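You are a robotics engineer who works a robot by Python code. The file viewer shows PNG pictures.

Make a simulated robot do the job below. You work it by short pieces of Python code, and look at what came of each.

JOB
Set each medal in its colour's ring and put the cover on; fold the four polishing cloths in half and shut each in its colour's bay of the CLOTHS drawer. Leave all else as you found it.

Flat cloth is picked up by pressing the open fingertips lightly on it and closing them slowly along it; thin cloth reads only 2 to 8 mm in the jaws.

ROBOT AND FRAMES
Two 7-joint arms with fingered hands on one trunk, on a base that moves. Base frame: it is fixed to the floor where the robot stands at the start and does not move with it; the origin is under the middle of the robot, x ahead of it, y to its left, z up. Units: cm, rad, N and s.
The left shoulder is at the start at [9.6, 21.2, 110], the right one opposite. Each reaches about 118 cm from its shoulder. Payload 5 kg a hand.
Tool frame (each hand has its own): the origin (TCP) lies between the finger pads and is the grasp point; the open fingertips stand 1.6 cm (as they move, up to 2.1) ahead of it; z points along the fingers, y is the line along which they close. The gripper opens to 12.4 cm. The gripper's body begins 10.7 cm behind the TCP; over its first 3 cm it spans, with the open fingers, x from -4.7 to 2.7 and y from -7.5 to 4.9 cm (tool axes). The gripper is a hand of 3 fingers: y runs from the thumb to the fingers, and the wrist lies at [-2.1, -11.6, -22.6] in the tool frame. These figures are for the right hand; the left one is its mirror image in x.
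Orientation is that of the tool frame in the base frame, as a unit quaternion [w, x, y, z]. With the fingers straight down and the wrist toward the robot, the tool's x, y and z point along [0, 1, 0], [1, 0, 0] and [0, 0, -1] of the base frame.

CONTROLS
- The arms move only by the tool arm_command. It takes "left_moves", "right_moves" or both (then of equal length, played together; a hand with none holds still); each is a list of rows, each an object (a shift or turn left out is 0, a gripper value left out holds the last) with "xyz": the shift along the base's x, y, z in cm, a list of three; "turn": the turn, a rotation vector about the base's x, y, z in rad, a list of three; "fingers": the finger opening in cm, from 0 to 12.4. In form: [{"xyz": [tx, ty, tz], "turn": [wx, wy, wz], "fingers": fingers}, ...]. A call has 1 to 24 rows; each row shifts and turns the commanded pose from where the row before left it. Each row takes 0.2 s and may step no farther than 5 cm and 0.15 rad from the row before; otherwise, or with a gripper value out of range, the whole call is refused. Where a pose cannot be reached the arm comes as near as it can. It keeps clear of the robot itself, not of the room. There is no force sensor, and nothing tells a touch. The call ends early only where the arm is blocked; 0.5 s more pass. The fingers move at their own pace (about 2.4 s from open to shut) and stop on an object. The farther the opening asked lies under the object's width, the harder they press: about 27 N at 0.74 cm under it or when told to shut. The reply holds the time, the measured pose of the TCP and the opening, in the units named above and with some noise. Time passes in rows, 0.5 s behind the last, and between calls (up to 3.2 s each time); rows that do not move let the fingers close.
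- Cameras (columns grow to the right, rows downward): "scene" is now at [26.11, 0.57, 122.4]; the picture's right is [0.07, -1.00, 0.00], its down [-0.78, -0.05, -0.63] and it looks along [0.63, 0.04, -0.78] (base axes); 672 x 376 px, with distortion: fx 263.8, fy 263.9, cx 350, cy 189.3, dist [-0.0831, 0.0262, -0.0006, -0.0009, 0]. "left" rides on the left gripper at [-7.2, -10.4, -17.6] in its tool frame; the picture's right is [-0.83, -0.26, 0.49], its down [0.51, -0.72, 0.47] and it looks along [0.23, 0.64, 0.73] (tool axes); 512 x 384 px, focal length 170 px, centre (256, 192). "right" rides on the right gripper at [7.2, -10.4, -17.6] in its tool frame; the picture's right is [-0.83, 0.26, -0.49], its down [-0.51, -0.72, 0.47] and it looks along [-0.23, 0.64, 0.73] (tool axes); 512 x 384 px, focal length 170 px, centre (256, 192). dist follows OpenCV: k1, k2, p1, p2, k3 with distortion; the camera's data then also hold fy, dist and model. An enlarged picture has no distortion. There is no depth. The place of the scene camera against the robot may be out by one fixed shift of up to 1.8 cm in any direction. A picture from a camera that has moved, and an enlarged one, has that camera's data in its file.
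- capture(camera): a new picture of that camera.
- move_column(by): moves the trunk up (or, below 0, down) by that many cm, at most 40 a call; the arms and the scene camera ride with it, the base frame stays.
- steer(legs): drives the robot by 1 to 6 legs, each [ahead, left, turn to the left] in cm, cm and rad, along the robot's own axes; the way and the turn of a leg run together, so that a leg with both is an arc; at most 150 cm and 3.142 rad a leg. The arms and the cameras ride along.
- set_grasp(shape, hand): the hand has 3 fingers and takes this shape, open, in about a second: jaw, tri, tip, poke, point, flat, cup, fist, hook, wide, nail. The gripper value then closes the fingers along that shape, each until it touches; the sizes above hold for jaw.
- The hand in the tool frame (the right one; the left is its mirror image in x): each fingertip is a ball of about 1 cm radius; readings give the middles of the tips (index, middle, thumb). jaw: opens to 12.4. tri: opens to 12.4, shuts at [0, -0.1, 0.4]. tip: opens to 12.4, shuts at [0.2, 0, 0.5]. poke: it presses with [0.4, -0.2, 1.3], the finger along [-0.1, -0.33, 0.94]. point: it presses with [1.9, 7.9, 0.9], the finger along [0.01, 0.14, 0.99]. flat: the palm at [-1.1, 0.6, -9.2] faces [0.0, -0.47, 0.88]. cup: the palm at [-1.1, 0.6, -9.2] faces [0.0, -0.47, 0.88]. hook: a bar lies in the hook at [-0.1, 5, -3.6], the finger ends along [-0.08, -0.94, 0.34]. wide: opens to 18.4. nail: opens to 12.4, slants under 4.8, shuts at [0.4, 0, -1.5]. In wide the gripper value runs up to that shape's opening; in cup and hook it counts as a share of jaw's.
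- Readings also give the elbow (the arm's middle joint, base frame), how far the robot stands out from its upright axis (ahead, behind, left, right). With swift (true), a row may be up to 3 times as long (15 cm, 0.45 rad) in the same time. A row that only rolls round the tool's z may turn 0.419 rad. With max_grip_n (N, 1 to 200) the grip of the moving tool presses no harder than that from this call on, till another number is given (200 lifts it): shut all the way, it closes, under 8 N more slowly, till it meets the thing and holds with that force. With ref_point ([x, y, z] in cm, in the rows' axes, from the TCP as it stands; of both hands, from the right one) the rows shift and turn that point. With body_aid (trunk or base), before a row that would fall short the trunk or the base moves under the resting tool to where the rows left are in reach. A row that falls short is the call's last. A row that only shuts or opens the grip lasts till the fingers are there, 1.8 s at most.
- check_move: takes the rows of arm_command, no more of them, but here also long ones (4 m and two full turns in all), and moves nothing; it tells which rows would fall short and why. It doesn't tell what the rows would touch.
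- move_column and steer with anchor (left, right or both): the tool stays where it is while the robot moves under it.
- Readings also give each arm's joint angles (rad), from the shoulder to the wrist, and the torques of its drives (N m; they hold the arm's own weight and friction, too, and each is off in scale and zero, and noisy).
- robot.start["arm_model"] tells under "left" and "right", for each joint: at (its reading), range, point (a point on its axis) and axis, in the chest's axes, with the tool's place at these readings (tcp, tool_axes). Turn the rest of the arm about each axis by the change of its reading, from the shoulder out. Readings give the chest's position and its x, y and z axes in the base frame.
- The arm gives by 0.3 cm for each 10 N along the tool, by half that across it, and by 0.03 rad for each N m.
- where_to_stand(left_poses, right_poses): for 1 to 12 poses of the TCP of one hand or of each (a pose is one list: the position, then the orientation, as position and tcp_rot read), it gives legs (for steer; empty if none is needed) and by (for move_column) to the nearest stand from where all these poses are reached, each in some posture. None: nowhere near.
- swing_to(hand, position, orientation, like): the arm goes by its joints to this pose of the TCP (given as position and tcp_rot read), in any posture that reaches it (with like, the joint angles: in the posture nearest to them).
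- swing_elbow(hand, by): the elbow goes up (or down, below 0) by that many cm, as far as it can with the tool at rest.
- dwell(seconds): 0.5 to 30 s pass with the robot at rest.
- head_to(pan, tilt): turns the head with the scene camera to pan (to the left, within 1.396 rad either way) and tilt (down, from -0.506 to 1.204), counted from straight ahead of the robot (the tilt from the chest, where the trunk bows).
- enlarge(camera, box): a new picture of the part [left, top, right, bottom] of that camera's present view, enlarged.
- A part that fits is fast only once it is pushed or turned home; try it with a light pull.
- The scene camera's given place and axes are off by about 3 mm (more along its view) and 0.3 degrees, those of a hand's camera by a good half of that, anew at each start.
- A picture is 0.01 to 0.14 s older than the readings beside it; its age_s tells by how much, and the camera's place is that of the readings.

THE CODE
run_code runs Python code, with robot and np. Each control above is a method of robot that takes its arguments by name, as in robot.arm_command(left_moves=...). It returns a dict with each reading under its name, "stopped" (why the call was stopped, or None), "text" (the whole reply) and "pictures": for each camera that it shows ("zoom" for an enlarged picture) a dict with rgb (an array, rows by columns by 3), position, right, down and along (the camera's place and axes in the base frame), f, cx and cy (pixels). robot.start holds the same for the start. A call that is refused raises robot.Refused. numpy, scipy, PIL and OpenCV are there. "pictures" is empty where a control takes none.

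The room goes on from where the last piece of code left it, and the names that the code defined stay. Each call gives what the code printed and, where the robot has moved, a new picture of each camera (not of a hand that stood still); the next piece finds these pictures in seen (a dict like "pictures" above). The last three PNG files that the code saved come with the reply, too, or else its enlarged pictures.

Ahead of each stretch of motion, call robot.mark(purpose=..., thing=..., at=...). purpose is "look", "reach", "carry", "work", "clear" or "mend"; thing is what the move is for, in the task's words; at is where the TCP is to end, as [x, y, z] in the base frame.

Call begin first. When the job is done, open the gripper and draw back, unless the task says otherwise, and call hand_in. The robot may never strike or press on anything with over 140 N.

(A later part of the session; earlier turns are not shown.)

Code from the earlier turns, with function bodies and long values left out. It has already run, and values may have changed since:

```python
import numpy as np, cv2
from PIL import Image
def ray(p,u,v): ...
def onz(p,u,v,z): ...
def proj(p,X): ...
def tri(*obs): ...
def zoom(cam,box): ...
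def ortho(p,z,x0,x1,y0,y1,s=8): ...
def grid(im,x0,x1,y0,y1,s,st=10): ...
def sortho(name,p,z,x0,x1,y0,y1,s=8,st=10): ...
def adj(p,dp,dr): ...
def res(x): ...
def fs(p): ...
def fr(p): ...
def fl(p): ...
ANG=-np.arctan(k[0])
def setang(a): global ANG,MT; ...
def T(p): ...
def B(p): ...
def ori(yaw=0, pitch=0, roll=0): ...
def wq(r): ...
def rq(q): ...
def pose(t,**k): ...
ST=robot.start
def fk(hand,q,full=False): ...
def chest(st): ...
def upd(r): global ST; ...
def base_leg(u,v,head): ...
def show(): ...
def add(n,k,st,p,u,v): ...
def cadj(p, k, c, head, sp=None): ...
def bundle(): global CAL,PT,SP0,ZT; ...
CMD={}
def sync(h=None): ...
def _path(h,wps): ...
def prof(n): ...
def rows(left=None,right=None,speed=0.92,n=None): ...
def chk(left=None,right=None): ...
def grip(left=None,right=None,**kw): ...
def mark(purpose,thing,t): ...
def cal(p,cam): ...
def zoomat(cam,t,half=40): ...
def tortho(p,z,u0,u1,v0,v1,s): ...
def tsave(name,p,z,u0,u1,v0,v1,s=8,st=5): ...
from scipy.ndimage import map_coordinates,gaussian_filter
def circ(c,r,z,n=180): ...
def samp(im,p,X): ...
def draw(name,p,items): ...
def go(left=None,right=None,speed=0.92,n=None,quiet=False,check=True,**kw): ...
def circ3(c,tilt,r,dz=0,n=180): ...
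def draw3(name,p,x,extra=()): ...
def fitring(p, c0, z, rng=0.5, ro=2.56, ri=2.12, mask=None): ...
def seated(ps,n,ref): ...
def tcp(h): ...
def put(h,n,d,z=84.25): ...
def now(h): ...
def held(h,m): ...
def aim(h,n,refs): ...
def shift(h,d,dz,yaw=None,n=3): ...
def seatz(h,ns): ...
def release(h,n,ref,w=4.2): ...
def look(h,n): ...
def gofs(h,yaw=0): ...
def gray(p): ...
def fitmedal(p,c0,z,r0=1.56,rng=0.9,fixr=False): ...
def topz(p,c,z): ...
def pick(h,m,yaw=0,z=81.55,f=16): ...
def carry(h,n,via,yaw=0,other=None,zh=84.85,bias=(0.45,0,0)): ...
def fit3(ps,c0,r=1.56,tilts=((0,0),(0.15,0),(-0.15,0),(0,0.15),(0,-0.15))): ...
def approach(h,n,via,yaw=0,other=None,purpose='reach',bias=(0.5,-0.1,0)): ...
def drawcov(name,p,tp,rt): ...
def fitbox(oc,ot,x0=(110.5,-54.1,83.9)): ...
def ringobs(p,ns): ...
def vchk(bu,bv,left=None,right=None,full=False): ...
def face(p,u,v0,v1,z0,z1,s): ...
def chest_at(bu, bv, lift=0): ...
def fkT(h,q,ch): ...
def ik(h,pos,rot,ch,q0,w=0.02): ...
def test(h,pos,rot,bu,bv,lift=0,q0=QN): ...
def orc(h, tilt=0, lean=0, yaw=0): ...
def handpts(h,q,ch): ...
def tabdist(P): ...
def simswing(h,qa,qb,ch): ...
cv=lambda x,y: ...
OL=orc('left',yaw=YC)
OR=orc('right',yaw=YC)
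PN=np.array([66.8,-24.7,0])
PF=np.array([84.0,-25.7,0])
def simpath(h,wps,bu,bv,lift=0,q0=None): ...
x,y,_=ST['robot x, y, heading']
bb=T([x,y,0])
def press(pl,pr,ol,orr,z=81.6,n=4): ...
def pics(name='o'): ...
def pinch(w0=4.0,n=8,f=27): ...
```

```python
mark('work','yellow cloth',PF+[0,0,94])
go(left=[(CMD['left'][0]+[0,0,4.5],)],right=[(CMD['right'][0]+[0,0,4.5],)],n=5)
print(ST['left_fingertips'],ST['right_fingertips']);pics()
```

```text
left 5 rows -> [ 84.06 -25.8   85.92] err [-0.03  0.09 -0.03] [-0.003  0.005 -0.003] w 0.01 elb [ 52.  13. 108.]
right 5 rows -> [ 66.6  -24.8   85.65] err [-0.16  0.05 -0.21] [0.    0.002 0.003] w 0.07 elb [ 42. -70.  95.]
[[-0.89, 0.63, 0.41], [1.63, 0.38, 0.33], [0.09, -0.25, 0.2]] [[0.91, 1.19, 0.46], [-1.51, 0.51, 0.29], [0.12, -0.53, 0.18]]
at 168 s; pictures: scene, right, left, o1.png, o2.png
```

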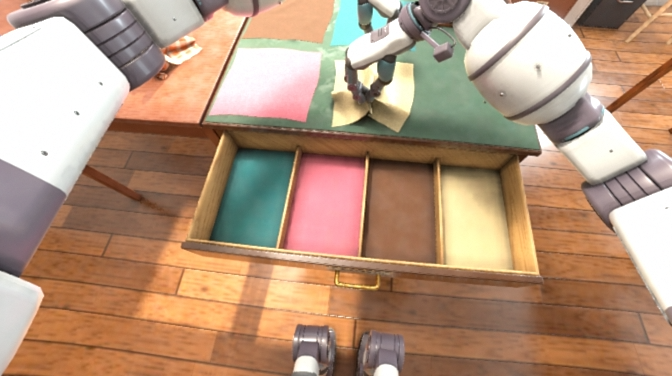

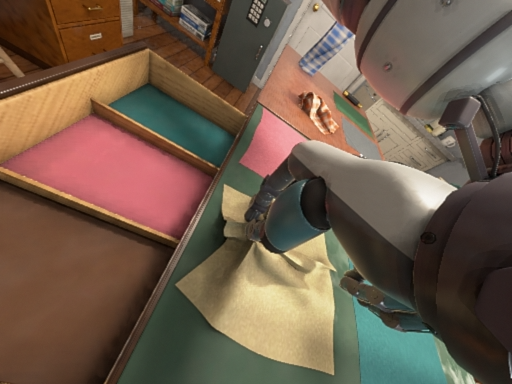

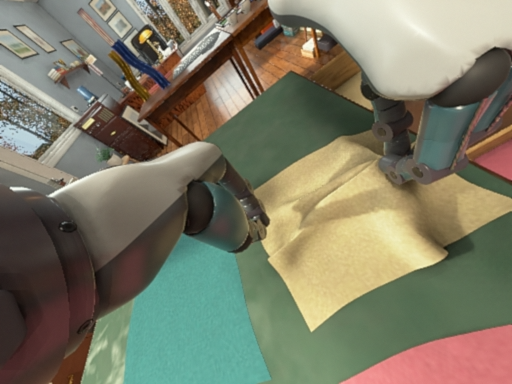

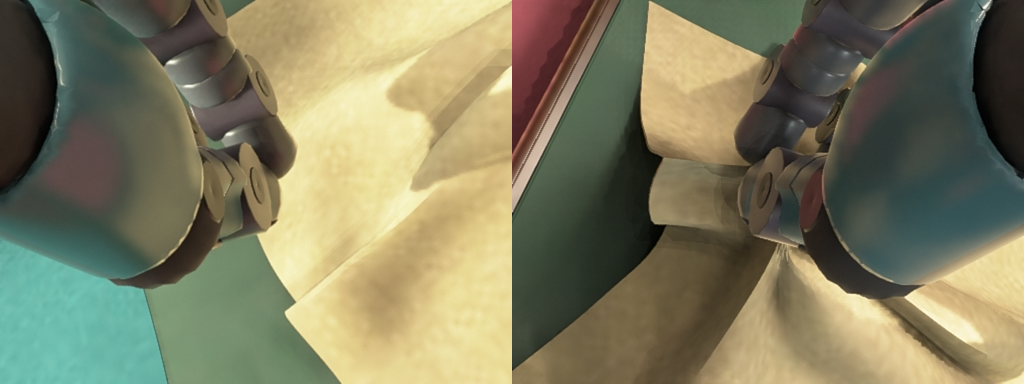

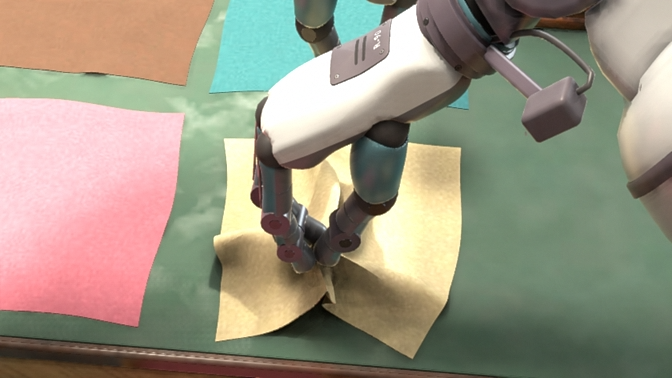

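```python
pl=zoomat('left',[80,-25,80],130);pr=zoomat('right',[78,-28,80],130);ps_=zoomat('scene',[75,-25,80],55)
ims=[grid(tortho(p,80.15,58,92,-42,-8,14),58,92,-42,-8,14,2) for p in(pl,pr,ps_)]
Image.fromarray(np.hstack(ims)).save('o1.png')
```

```text
at 168 s; pictures: o1.png
```

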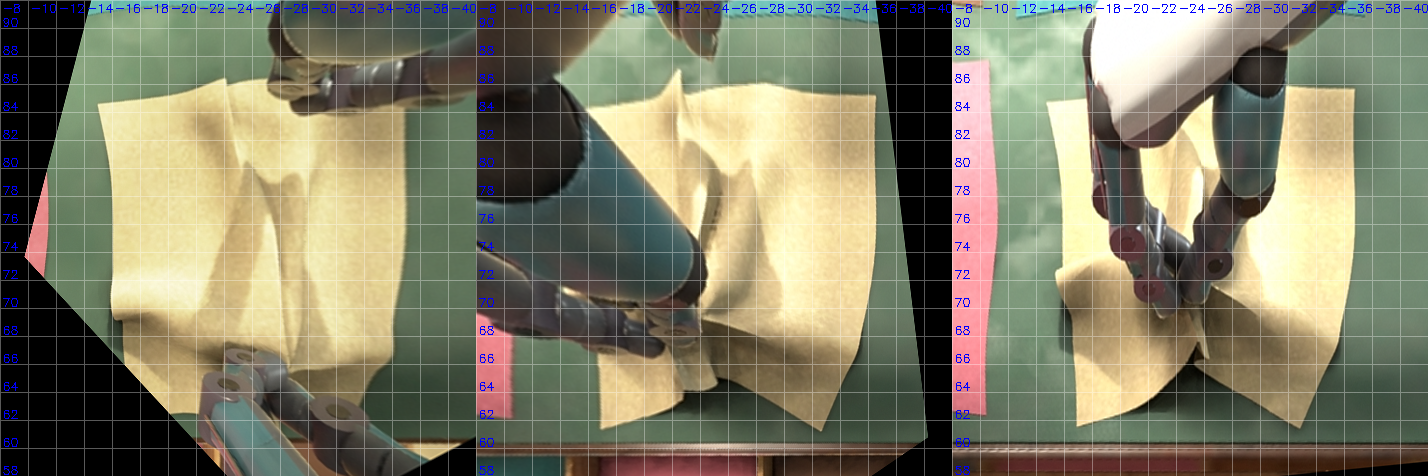

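```python
mark('mend','yellow cloth',[82,-26,81.4])
d=np.array([82.0,-26.0,81.45])-now('left')[0];c=CMD['left'][0];print(ST['left_joint torques'])
go(left=[(c+d*[0.8,0.8,0.15],orc('left'),5.0),(c+d*[1,1,0.6],None,5.2),(c+d,None,5.2)],n=9)
print(ST['left_joint torques'],now('left')[0].round(2),ST['left_fingertips'])
a=zoomat('left',now('left')[0]+[0,0,-1],45);b=zoomat('right',now('left')[0]+[0,0,-1],45);Image.fromarray(np.hstack([a['rgb'],b['rgb']])).save('o1.png')
```

```text
[53.7, 3.72, 16.4, 3.07, 1.38, 0.29, -0.09]
left 9 rows -> [ 82.09 -26.15  81.64] err [ 0.02 -0.02  0.19] [-0.002  0.    -0.005] w 4.66 elb [ 50.  14. 106.]
[47.97, 2.79, 14.45, 2.22, 0.72, 0.3, -0.03] [ 81.98 -26.07  81.65] [[-0.86, 3.25, 0.48], [1.46, 3.21, 0.52], [-0.02, -3.71, 0.44]]
at 171 s; pictures: scene, left, o1.png
```

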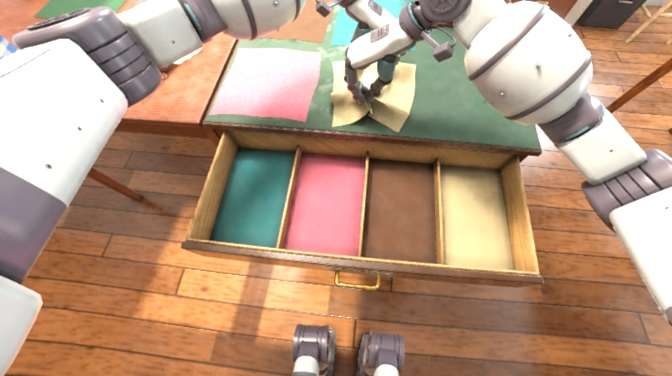

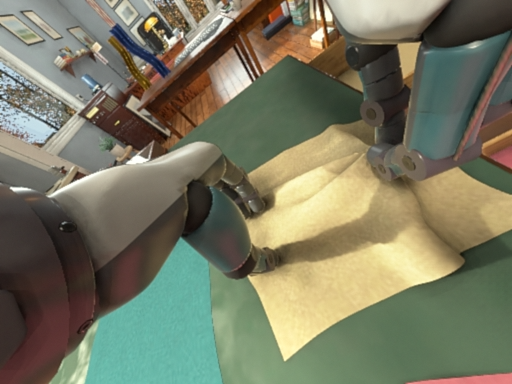

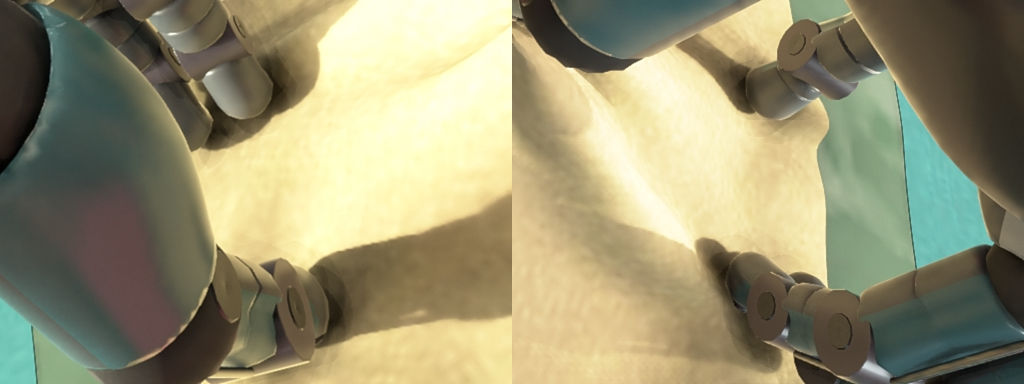

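```python
def pinch(hands,w0=4.0,n=9,f=27,dz=-0.25):
    rs=[{'fingers':float(w),'xyz':[0,0,dz/n]} for w in np.linspace(w0,0,n+1)[1:]]+[{}]*2
    upd(robot.arm_command(**{h+'_moves':rs for h in hands},max_grip_n=f))
    for h in hands:
        CMD[h][2]=0;CMD[h][0]=CMD[h][0]+[0,0,dz];print(h,'w',ST[h+'_grip_width'],ST[h+'_fingertips'],now(h)[0].round(2),CMD[h][0].round(2),ST[h+'_joint torques'])
pinch(['left'],w0=4.7)
a=zoomat('left',now('left')[0]+[0,0,-1],45);b=zoomat('right',now('left')[0]+[0,0,-1],45);Image.fromarray(np.hstack([a['rgb'],b['rgb']])).save('o1.png')
def three(u0=58,u1=92,v0=-42,v1=-8,z=80.15):
    c=[(u0+u1)/2,(v0+v1)/2,z];pl=zoomat('left',c,140);pr=zoomat('right',c,140);ps_=zoomat('scene',c,75)
    Image.fromarray(np.hstack([grid(tortho(p,z,u0,u1,v0,v1,14),u0,u1,v0,v1,14,2) for p in(pl,pr,ps_)])).save('o2.png')
three()
```

```text
left w 0.74 [[-0.92, 1.18, 0.3], [1.54, 0.78, 0.24], [-0.09, -0.58, 0.05]] [ 81.98 -25.98  81.55] [ 82.07 -26.13  81.2 ] [46.64, 3.88, 12.23, 2.58, 0.32, 0.16, -0.06]
at 174 s; pictures: scene, left, o1.png, o2.png
```

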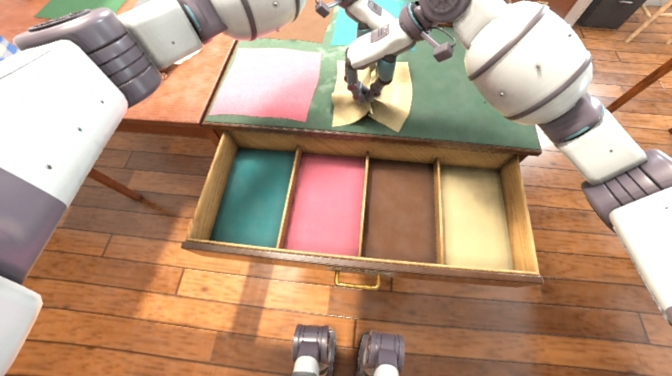

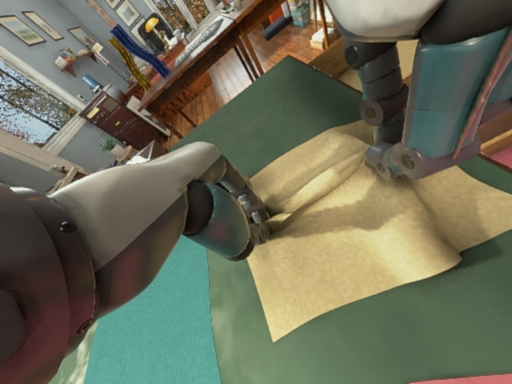

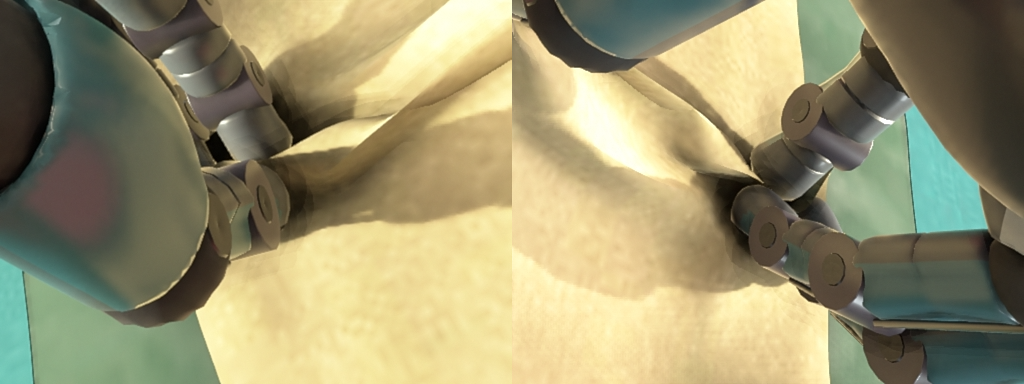

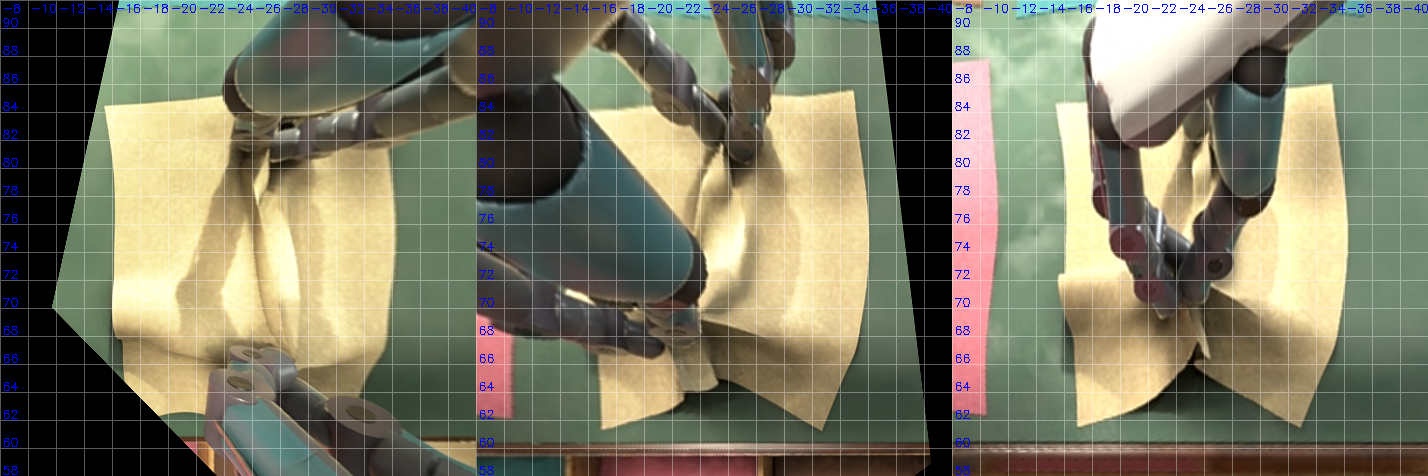

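```python
mark('work','yellow cloth',[82,-27,94])
cl,cr=CMD['left'][0],CMD['right'][0]
go(left=[(cl+[0.3,0,4.6],),([82.6,-27,93.5],orc('left'))],right=[(cr+[0,0,1.5],),([65.7,-27,93.5],orc('right'))],n=10)
print(ST['left_fingertips'],ST['right_fingertips'])
a=zoomat('left',[74,-27,85],110);b=zoomat('right',[72,-27,85],110);Image.fromarray(np.hstack([a['rgb'],b['rgb']])).save('o1.png')
c=zoomat('scene',[70,-27,86],50);Image.fromarray(c['rgb']).save('o2.png')
```

```text
left 10 rows -> [ 82.42 -27.07  93.61] err [-0.18 -0.07  0.11] [ 0.     0.002 -0.003] w 0.04 elb [ 52.  14. 111.]
right 10 rows -> [ 65.73 -27.04  93.57] err [ 0.03 -0.04  0.07] [ 0.004 -0.001 -0.003] w 0.07 elb [ 44. -71.  99.]
[[-0.85, 1.05, 0.56], [1.52, 0.6, 0.34], [-0.03, -0.62, 0.29]] [[0.91, 1.19, 0.46], [-1.51, 0.51, 0.29], [0.12, -0.53, 0.18]]
at 177 s; pictures: scene, right, left, o1.png, o2.png
```

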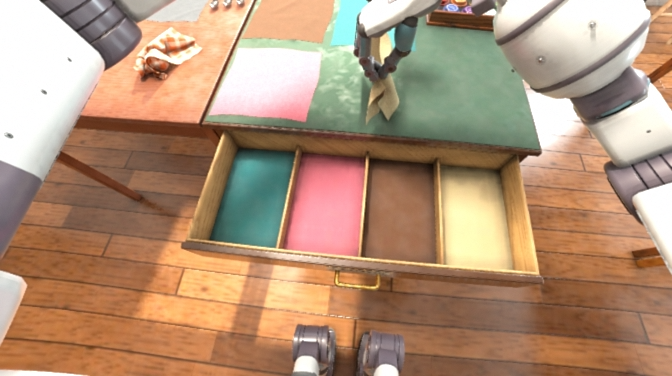

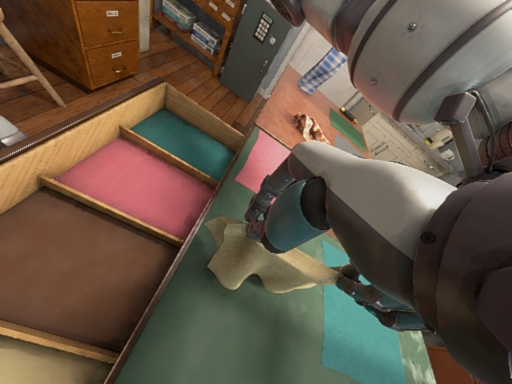

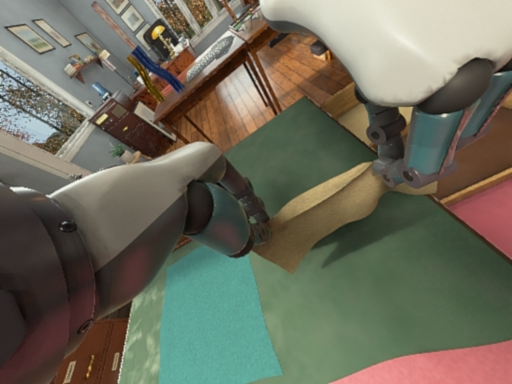

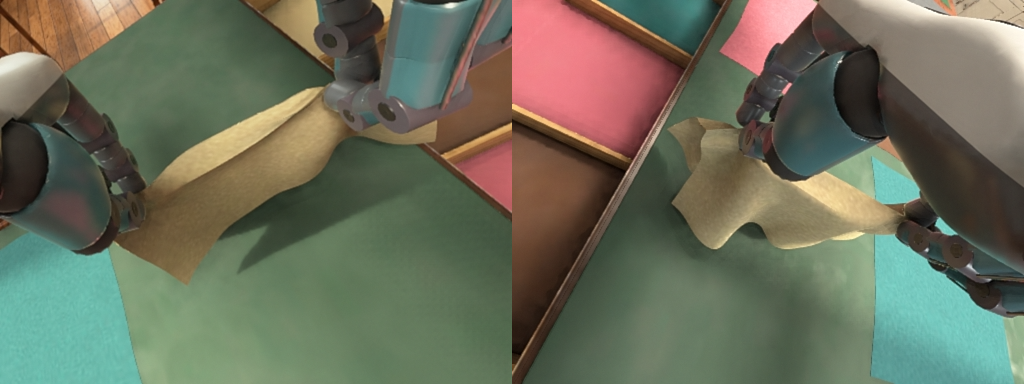

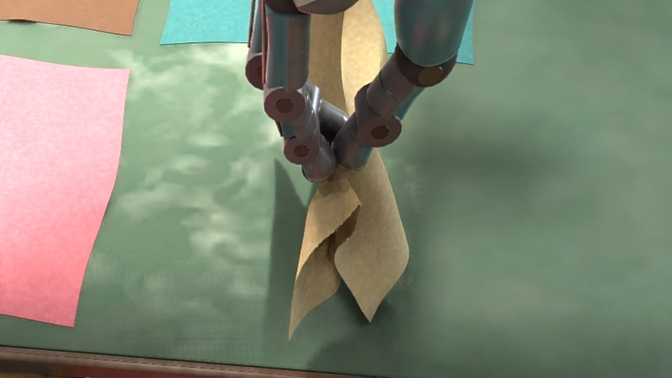

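```python
for nm,o in{'near right corner':[(c,371,322),(b,672-512,203)],'near left corner':[(c,290,340),(b,669-512,129)],'right hem bulge':[(c,409,262),(b,712-512,249)],'crest end':[(c,361,206),(b,700-512,153)]}.items():
    X,e=tri(*o);print(nm,T(X).round(1),e)
def onv(p,u,v,vv):
    o,d=ray(p,u,v);o=T(o);d=T(d);return (o+d*(vv-o[1])/d[1]).round(1)
print('far left corner',[onv(a,188,283,vv) for vv in(-24,-25,-26,-27)])
print('crest mid',onv(a,235,155,-27),onv(b,850-512,195,-27))
show()
```

```text
near right corner [ 64.5 -30.3  80.6] [0.11, 0.11]
near left corner [ 60.8 -25.   82.8] [0.17, 0.17]
right hem bulge [ 69.6 -32.7  81. ] [0.15, 0.15]
crest end [ 63.1 -28.8  91.5] [0.49, 0.49]
far left corner [array([ 84.1, -24. ,  79.3]), array([ 85.3, -25. ,  74.9]), array([ 86.6, -26. ,  70.5]), array([ 87.8, -27. ,  66. ])]
crest mid [ 74.2 -27.   92.4] [ 75.7 -27.   92.1]
left T [ 82.42 -27.07  93.61] rot [-1.000e-03  2.000e-03 -1.573e+00] w 0.04 elb [ 52.  14. 111.] q [1.831, 0.469, -1.269, 1.335, 1.768, -1.236, -0.812]
right T [ 65.73 -27.04  93.57] rot [ 0.002 -0.004  1.568] w 0.07 elb [ 44. -71.  99.] q [1.433, 0.585, -0.834, 1.892, 1.459, -1.456, -0.503]
base [  1.51 -26.22] 0.001 chest [  7.1 -25.8 122.4] t 176.5
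at 177 s; pictures: none, as the robot has not moved
```

```python
def both(wps,gap,**k):
    # wps: (centre, lean); left is the far hand unless gap<0
    L_=[(np.array(c,float)+[gap/2,0,0],orc('left',lean=l,tilt=TILT['left']))+tuple(f) for c,l,*f in wps];R_=[(np.array(c,float)-[gap/2,0,0],orc('right',lean=l,tilt=TILT['right']))+tuple(f) for c,l,*f in wps]
    return go(left=L_,right=R_,**k)
TILT={'left':0,'right':0}
def baypics(v,z=72):
    c=[46,v,z];a=zoomat('left',c,130);b=zoomat('right',c,130);Image.fromarray(np.hstack([a['rgb'],b['rgb']])).save('o1.png')
    s=zoomat('scene',c,70);Image.fromarray(s['rgb']).resize((1008,567),Image.BICUBIC).save('o2.png');return a,b,s
mark('carry','yellow cloth',[54.7,-48.3,72.2])
both([([68,-33,94.6],0),([49,-55,94.3],0),([46.3,-59,90],0),([46.3,-59.5,83.5],0)],16.9,speed=0.62)
print(ST['left_fingertips'],ST['right_fingertips'])
a,b,s=baypics(-56,75)
```

```text
left 18 rows -> [ 54.79 -59.2   83.61] err [0.04 0.3  0.11] [-0.001  0.004 -0.003] w 0.04 elb [ 54.  -4. 106.]
right 18 rows -> [ 37.81 -59.49  83.59] err [-0.04  0.01  0.09] [-0.    -0.002 -0.001] w 0.0 elb [ 10. -95. 128.]
[[-0.87, 1.19, 0.48], [1.52, 0.6, 0.34], [-0.03, -0.62, 0.29]] [[0.71, 1.22, 0.47], [-1.64, 0.49, 0.23], [0.03, -0.47, 0.25]]
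at 182 s; pictures: scene, right, left, o1.png, o2.png
```

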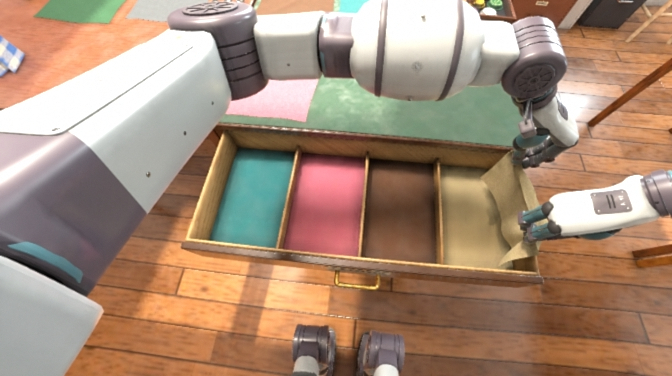

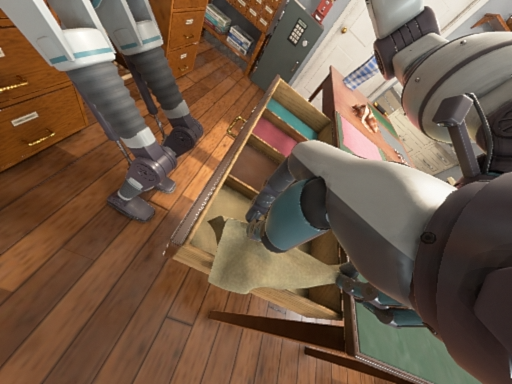

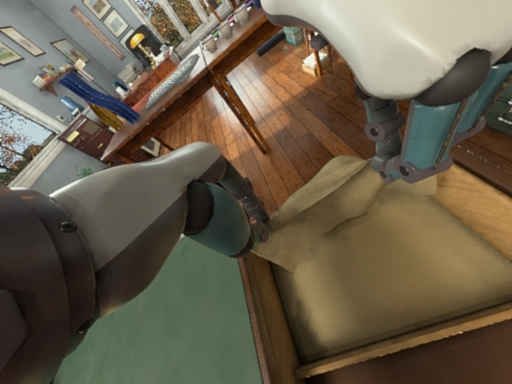

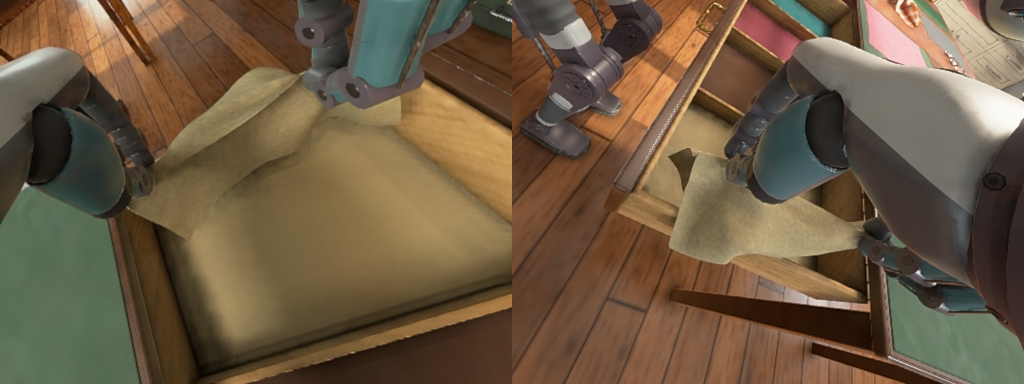

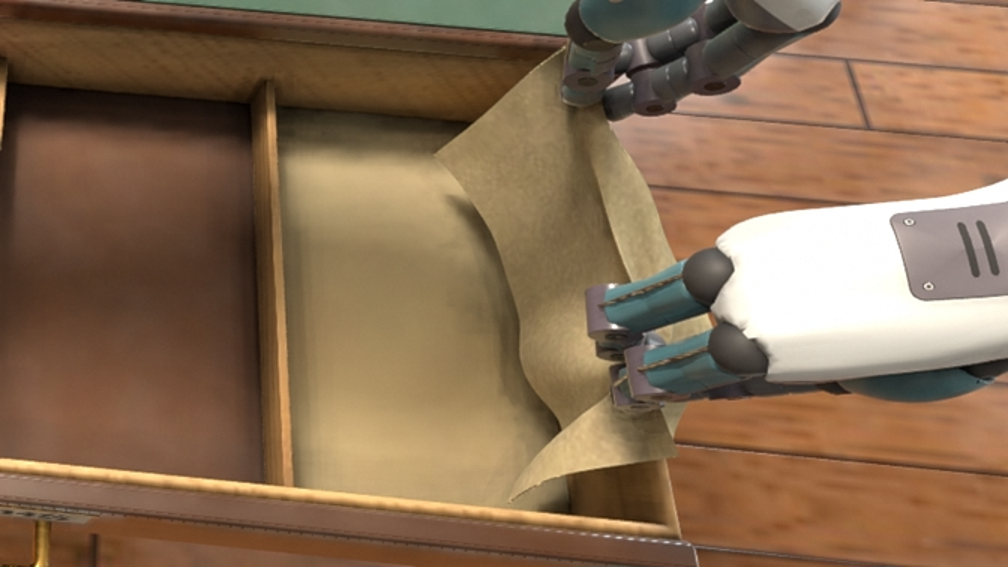

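```python
for nm,o in{'far left corner':[(s,436/1.5,155/1.5),(a,188,240)],'near left corner':[(s,510/1.5,502/1.5),(a,402,124)],'near left corner b':[(s,510/1.5,502/1.5),(b,668-512,154)]}.items():
    X,e=tri(*o);print(nm,T(X).round(1),e)
def chk2(wps,gap):
    L_=[(np.array(c,float)+[gap/2,0,0],orc('left',lean=l,tilt=TILT['left'])) for c,l,*f in wps];R_=[(np.array(c,float)-[gap/2,0,0],orc('right',lean=l,tilt=TILT['right'])) for c,l,*f in wps]
    print(vchk(bb[0],bb[1],left=L_,right=R_))
chk2([([46.5,-62,90.5],0),([46.5,-68,90],0),([46.5,-66,85],0),([46.5,-58,80.5],-0.1),([46.5,-52,75],-0.25),([46.5,-48.3,72.3],-0.3)],16.9)
```

```text
far left corner [ 55.9 -55.8  71.9] [0.06, 0.06]
near left corner [ 33.2 -57.   72.9] [0.0, 0.0]
near left corner b [ 33.  -56.8  73.3] [0.12, 0.12]
every row is in reach
at 182 s; pictures: scene
```

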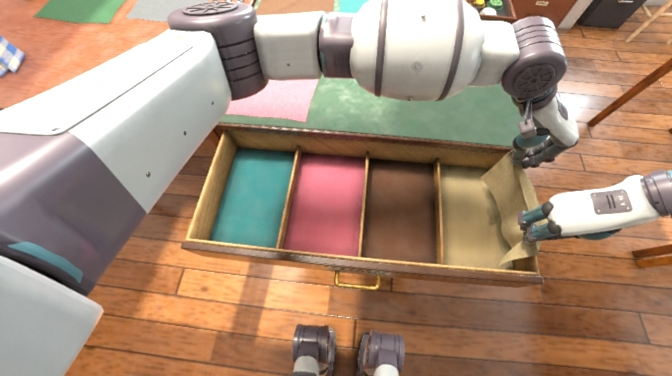

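```python
both([([46.5,-60.5,89.5],0),([46.5,-65,90.6],0),([46.5,-68.5,88.5],0),([46.5,-68,85],0),([46.5,-63,82.5],0),([46.5,-58,80.5],-0.1)],16.9,speed=0.5)
print(ST['left_fingertips'],ST['right_fingertips'])
a,b,s=baypics(-57,76)
```

```text
left 14 rows -> [ 54.59 -57.93  80.56] err [-0.36  0.07  0.06] [-0.002 -0.003 -0.002] w 0.04 elb [ 53.   0. 103.]
right 14 rows -> [ 37.97 -57.96  80.58] err [-0.08  0.04  0.08] [-0.003  0.003 -0.002] w 0.0 elb [ 11. -95. 123.]
[[-0.87, 1.19, 0.48], [1.52, 0.6, 0.34], [-0.03, -0.62, 0.29]] [[0.71, 1.22, 0.47], [-1.64, 0.49, 0.23], [0.03, -0.47, 0.25]]
at 185 s; pictures: scene, right, left, o1.png, o2.png
```

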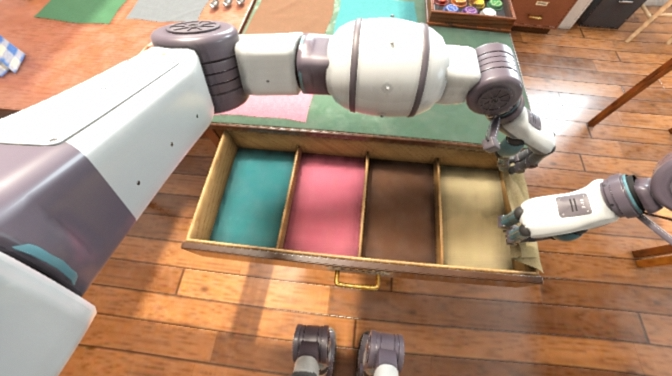

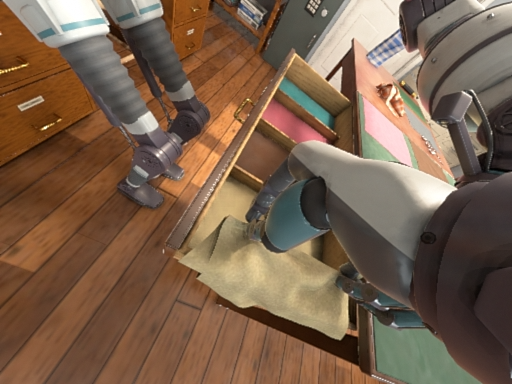

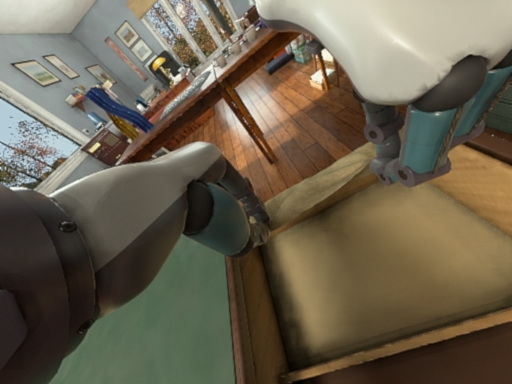

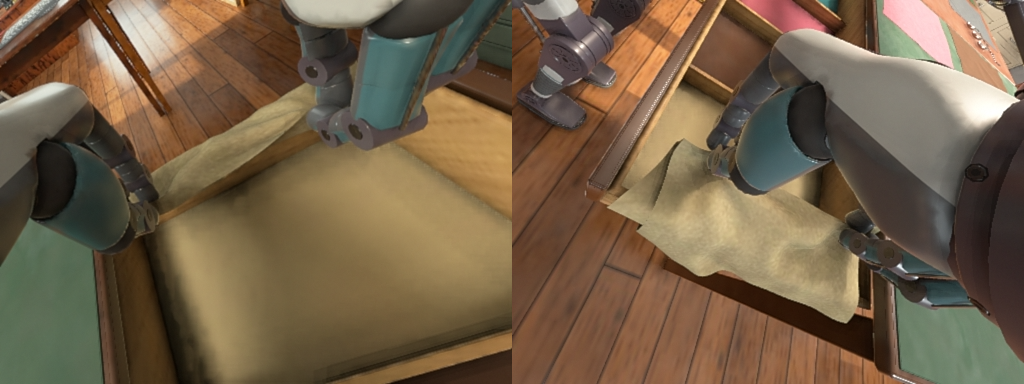

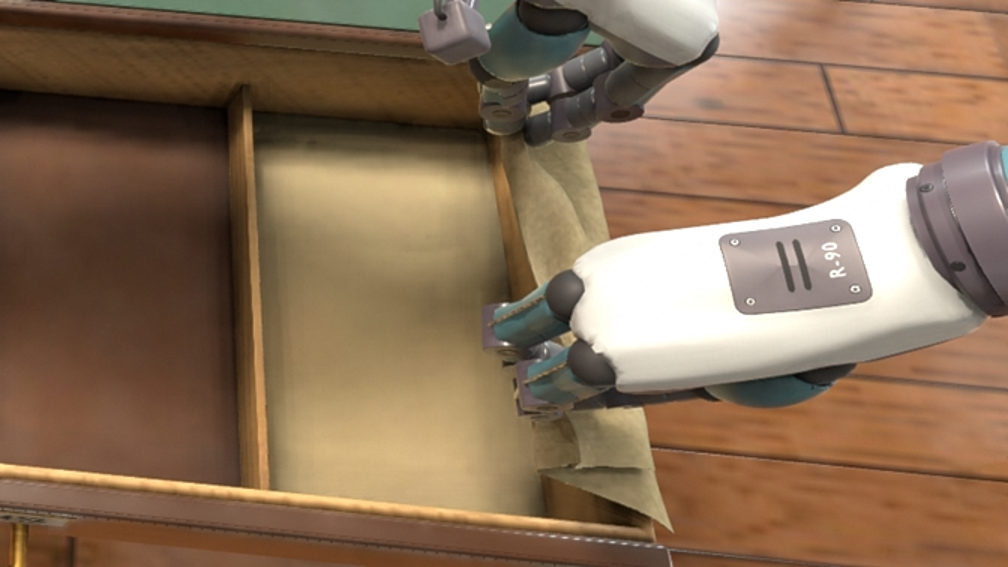

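```python
both([([46.8,-53,76.8],-0.2),([46.9,-49.3,73.5],-0.3),([46.9,-48.5,72.3],-0.3)],16.9,speed=0.35)
print(ST['left_fingertips'],ST['right_fingertips'])
a,b,s=baypics(-54,71)
```

```text
left 9 rows -> [ 55.33 -48.49  72.38] err [-0.02  0.01  0.08] [-0.002  0.003 -0.001] w 0.03 elb [48. 12. 98.]
right 9 rows -> [ 38.42 -48.7   72.46] err [-0.03 -0.2   0.16] [ 0.004 -0.006  0.003] w 0.0 elb [ 17. -90. 102.]
[[-0.87, 1.19, 0.48], [1.52, 0.6, 0.34], [-0.03, -0.62, 0.29]] [[0.83, 1.12, 0.52], [-1.58, 0.39, 0.15], [0.03, -0.47, 0.25]]
at 192 s; pictures: scene, right, left, o1.png, o2.png
```

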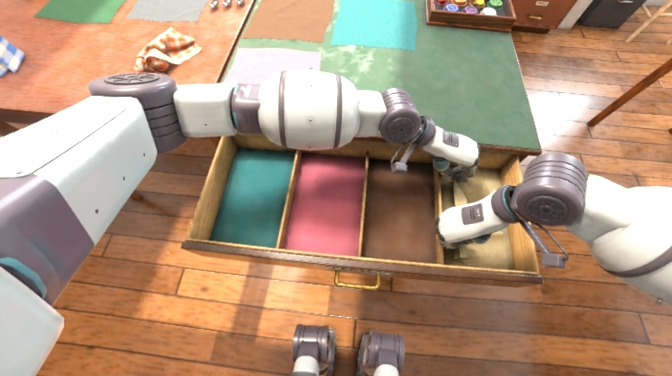

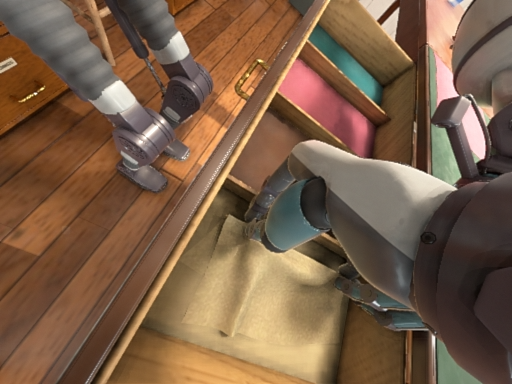

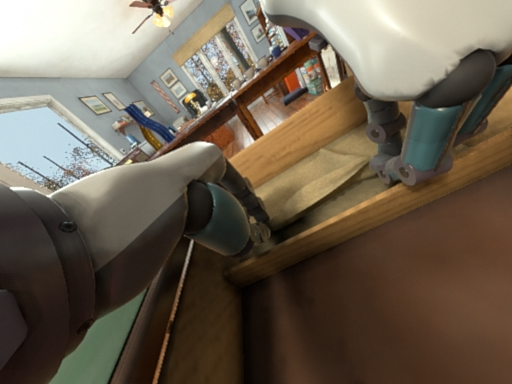

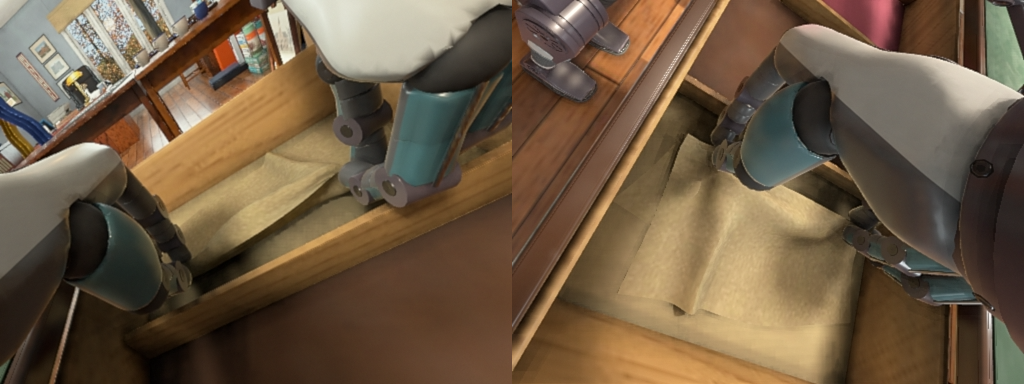

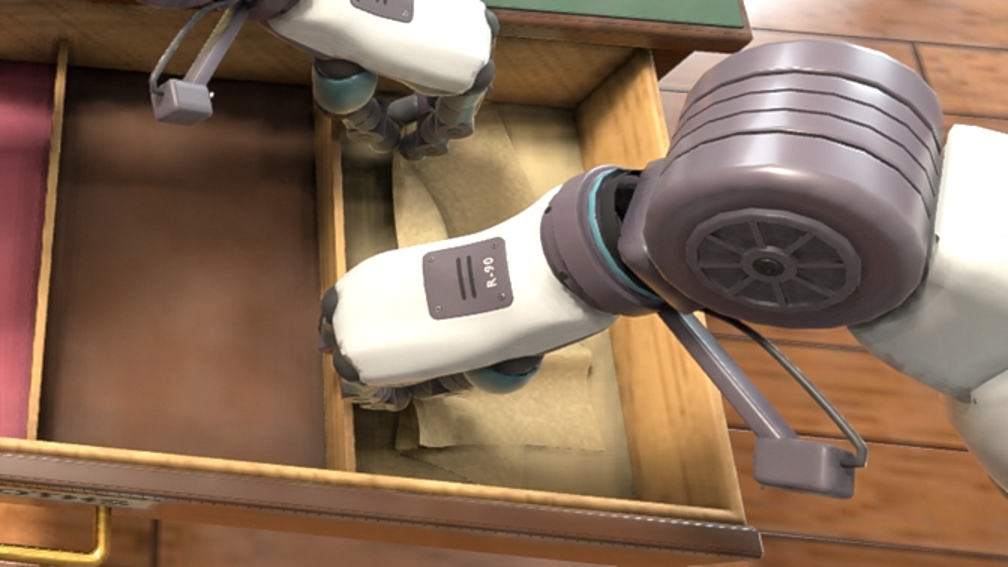

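```python
mark('clear','yellow cloth',[55,-48,80])
both([([46.9,-48.8,72.4],-0.3,2.0)],16.9,n=4);grip(left=2.2,right=2.2)
both([([46.8,-48.5,75.5],-0.25,2.4),([46.5,-47,82],-0.05,3.0)],16.9,speed=0.5)
a,b,s=baypics(-54,70)
def bayortho(v,ps,name='o3.png',z=69.5):
    Image.fromarray(np.hstack([grid(np.clip(tortho(p,z,30,62,v-11,v+11,20)*1.3,0,255).astype(np.uint8),30,62,v-11,v+11,20,2) for p in ps])).save(name)
bayortho(-54,[a,b,s])
```

```text
left 4 rows -> [ 55.3  -48.9   72.36] err [-0.05 -0.1  -0.04] [ 0.003  0.005 -0.004] w 1.91 elb [48. 11. 98.]
right 4 rows -> [ 38.56 -49.51  72.76] err [ 0.11 -0.71  0.36] [ 0.01  -0.01  -0.014] w 1.77 elb [ 17. -91. 103.]
left w 2.22 [[-0.84, 2.05, 0.5], [1.56, 2.15, 0.52], [-0.01, -2.11, 0.27]] [ 55.26 -48.76  72.59]
right w 1.87 [[0.88, 2.07, 0.53], [-1.57, 1.58, 0.43], [0.08, -2.15, 0.43]] [ 38.52 -49.62  72.74]
left 6 rows -> [ 54.94 -46.9   81.97] err [-0.01  0.1  -0.03] [-0.005  0.002 -0.001] w 2.84 elb [ 52.  10. 106.]
right 6 rows -> [ 38.08 -46.98  82.12] err [0.03 0.02 0.12] [ 0.003  0.001 -0.001] w 3.39 elb [ 15. -93. 111.]
at 197 s; pictures: scene, right, left, o1.png, o2.png, o3.png
```

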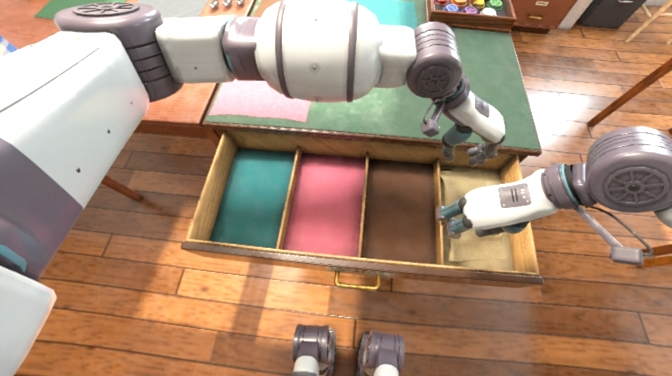

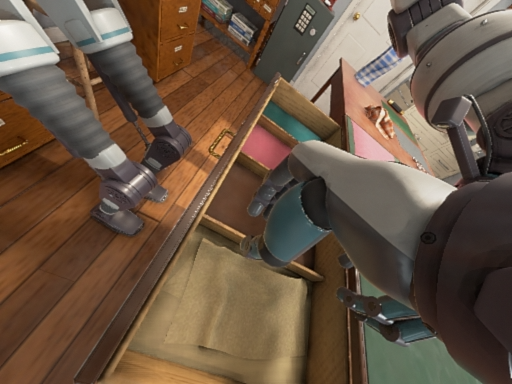

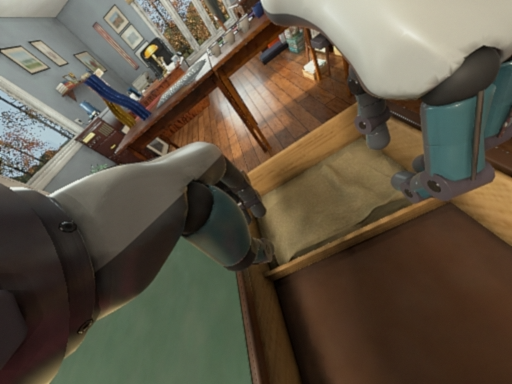

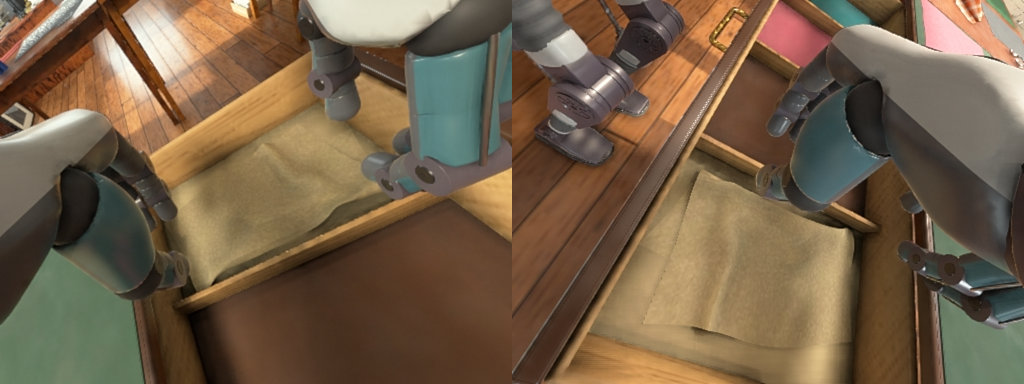

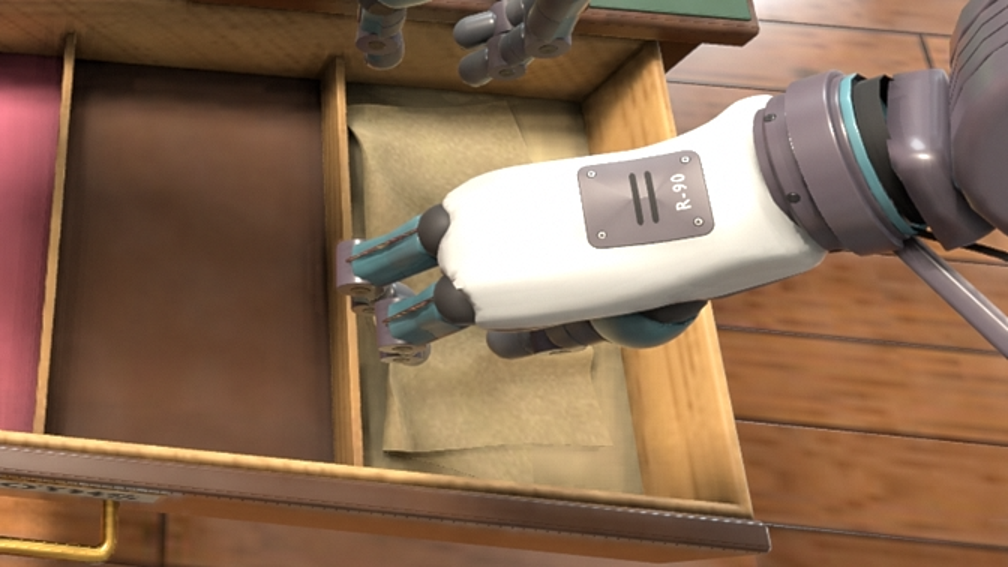

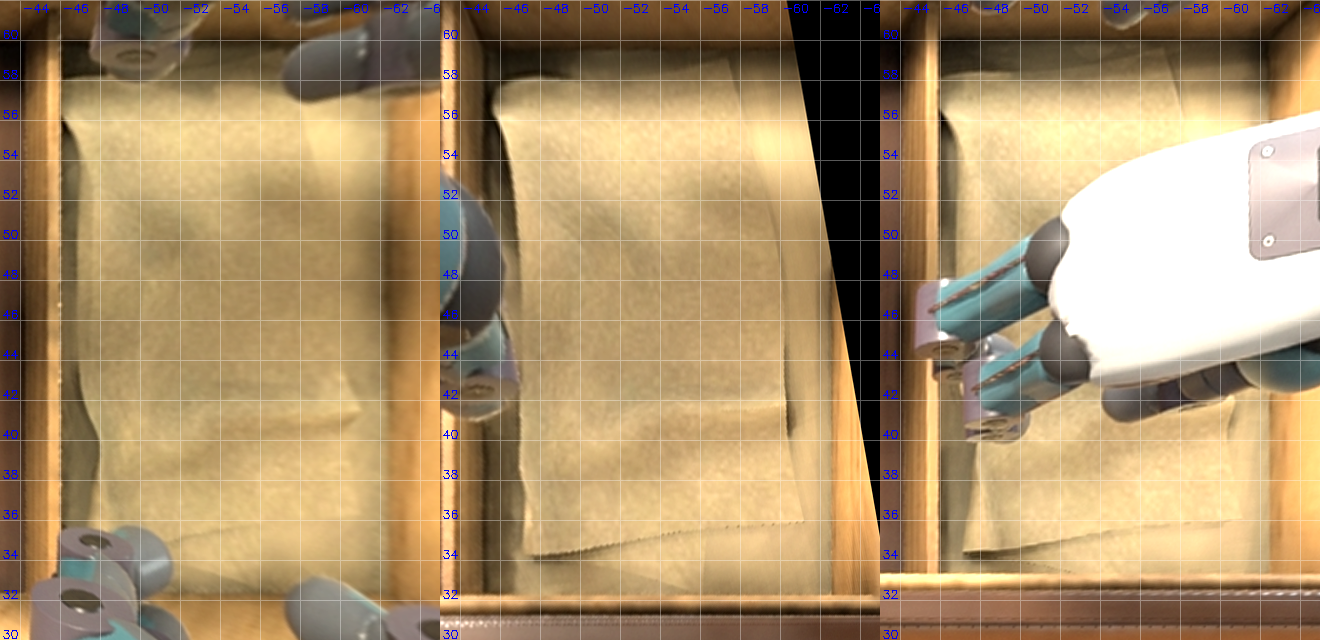

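```python
def avgzoom(cam,t,half,k=4):
    ps=[zoomat(cam,t,half) for _ in range(k)];p=dict(ps[0]);p['rgb']=np.mean([q['rgb'].astype(float) for q in ps],0).astype(np.uint8);return p
def enh(im):
    g=im.astype(float);bl=gaussian_filter(g,(25,25,0))+5;return np.clip(128+(g/bl-0.97)*450,0,255).astype(np.uint8)
n1=avgzoom('right',[35,-56,69.5],40,1);f1=avgzoom('right',[56,-55,69.5],55,1);n2=avgzoom('scene',[35,-55,69.5],32,1);f2=avgzoom('scene',[56,-55,69.5],32,1);n3=avgzoom('left',[35,-56,69.5],32,1);f3=avgzoom('left',[56,-56,69.5],32,1)
Image.fromarray(np.vstack([np.hstack([grid(enh(tortho(p,69.4,50,62,-64,-44,24)),50,62,-64,-44,24,2) for p in(f3,f1,f2)]),np.hstack([grid(enh(tortho(p,69.4,29,44,-64,-44,24)),29,44,-64,-44,24,2) for p in(n3,n1,n2)])])).save('o1.png')
Image.fromarray(np.clip(np.hstack([n1['rgb'],n3['rgb']])*1.4,0,255).astype(np.uint8)).save('o2.png')
```

```text
at 197 s; pictures: o1.png, o2.png
```

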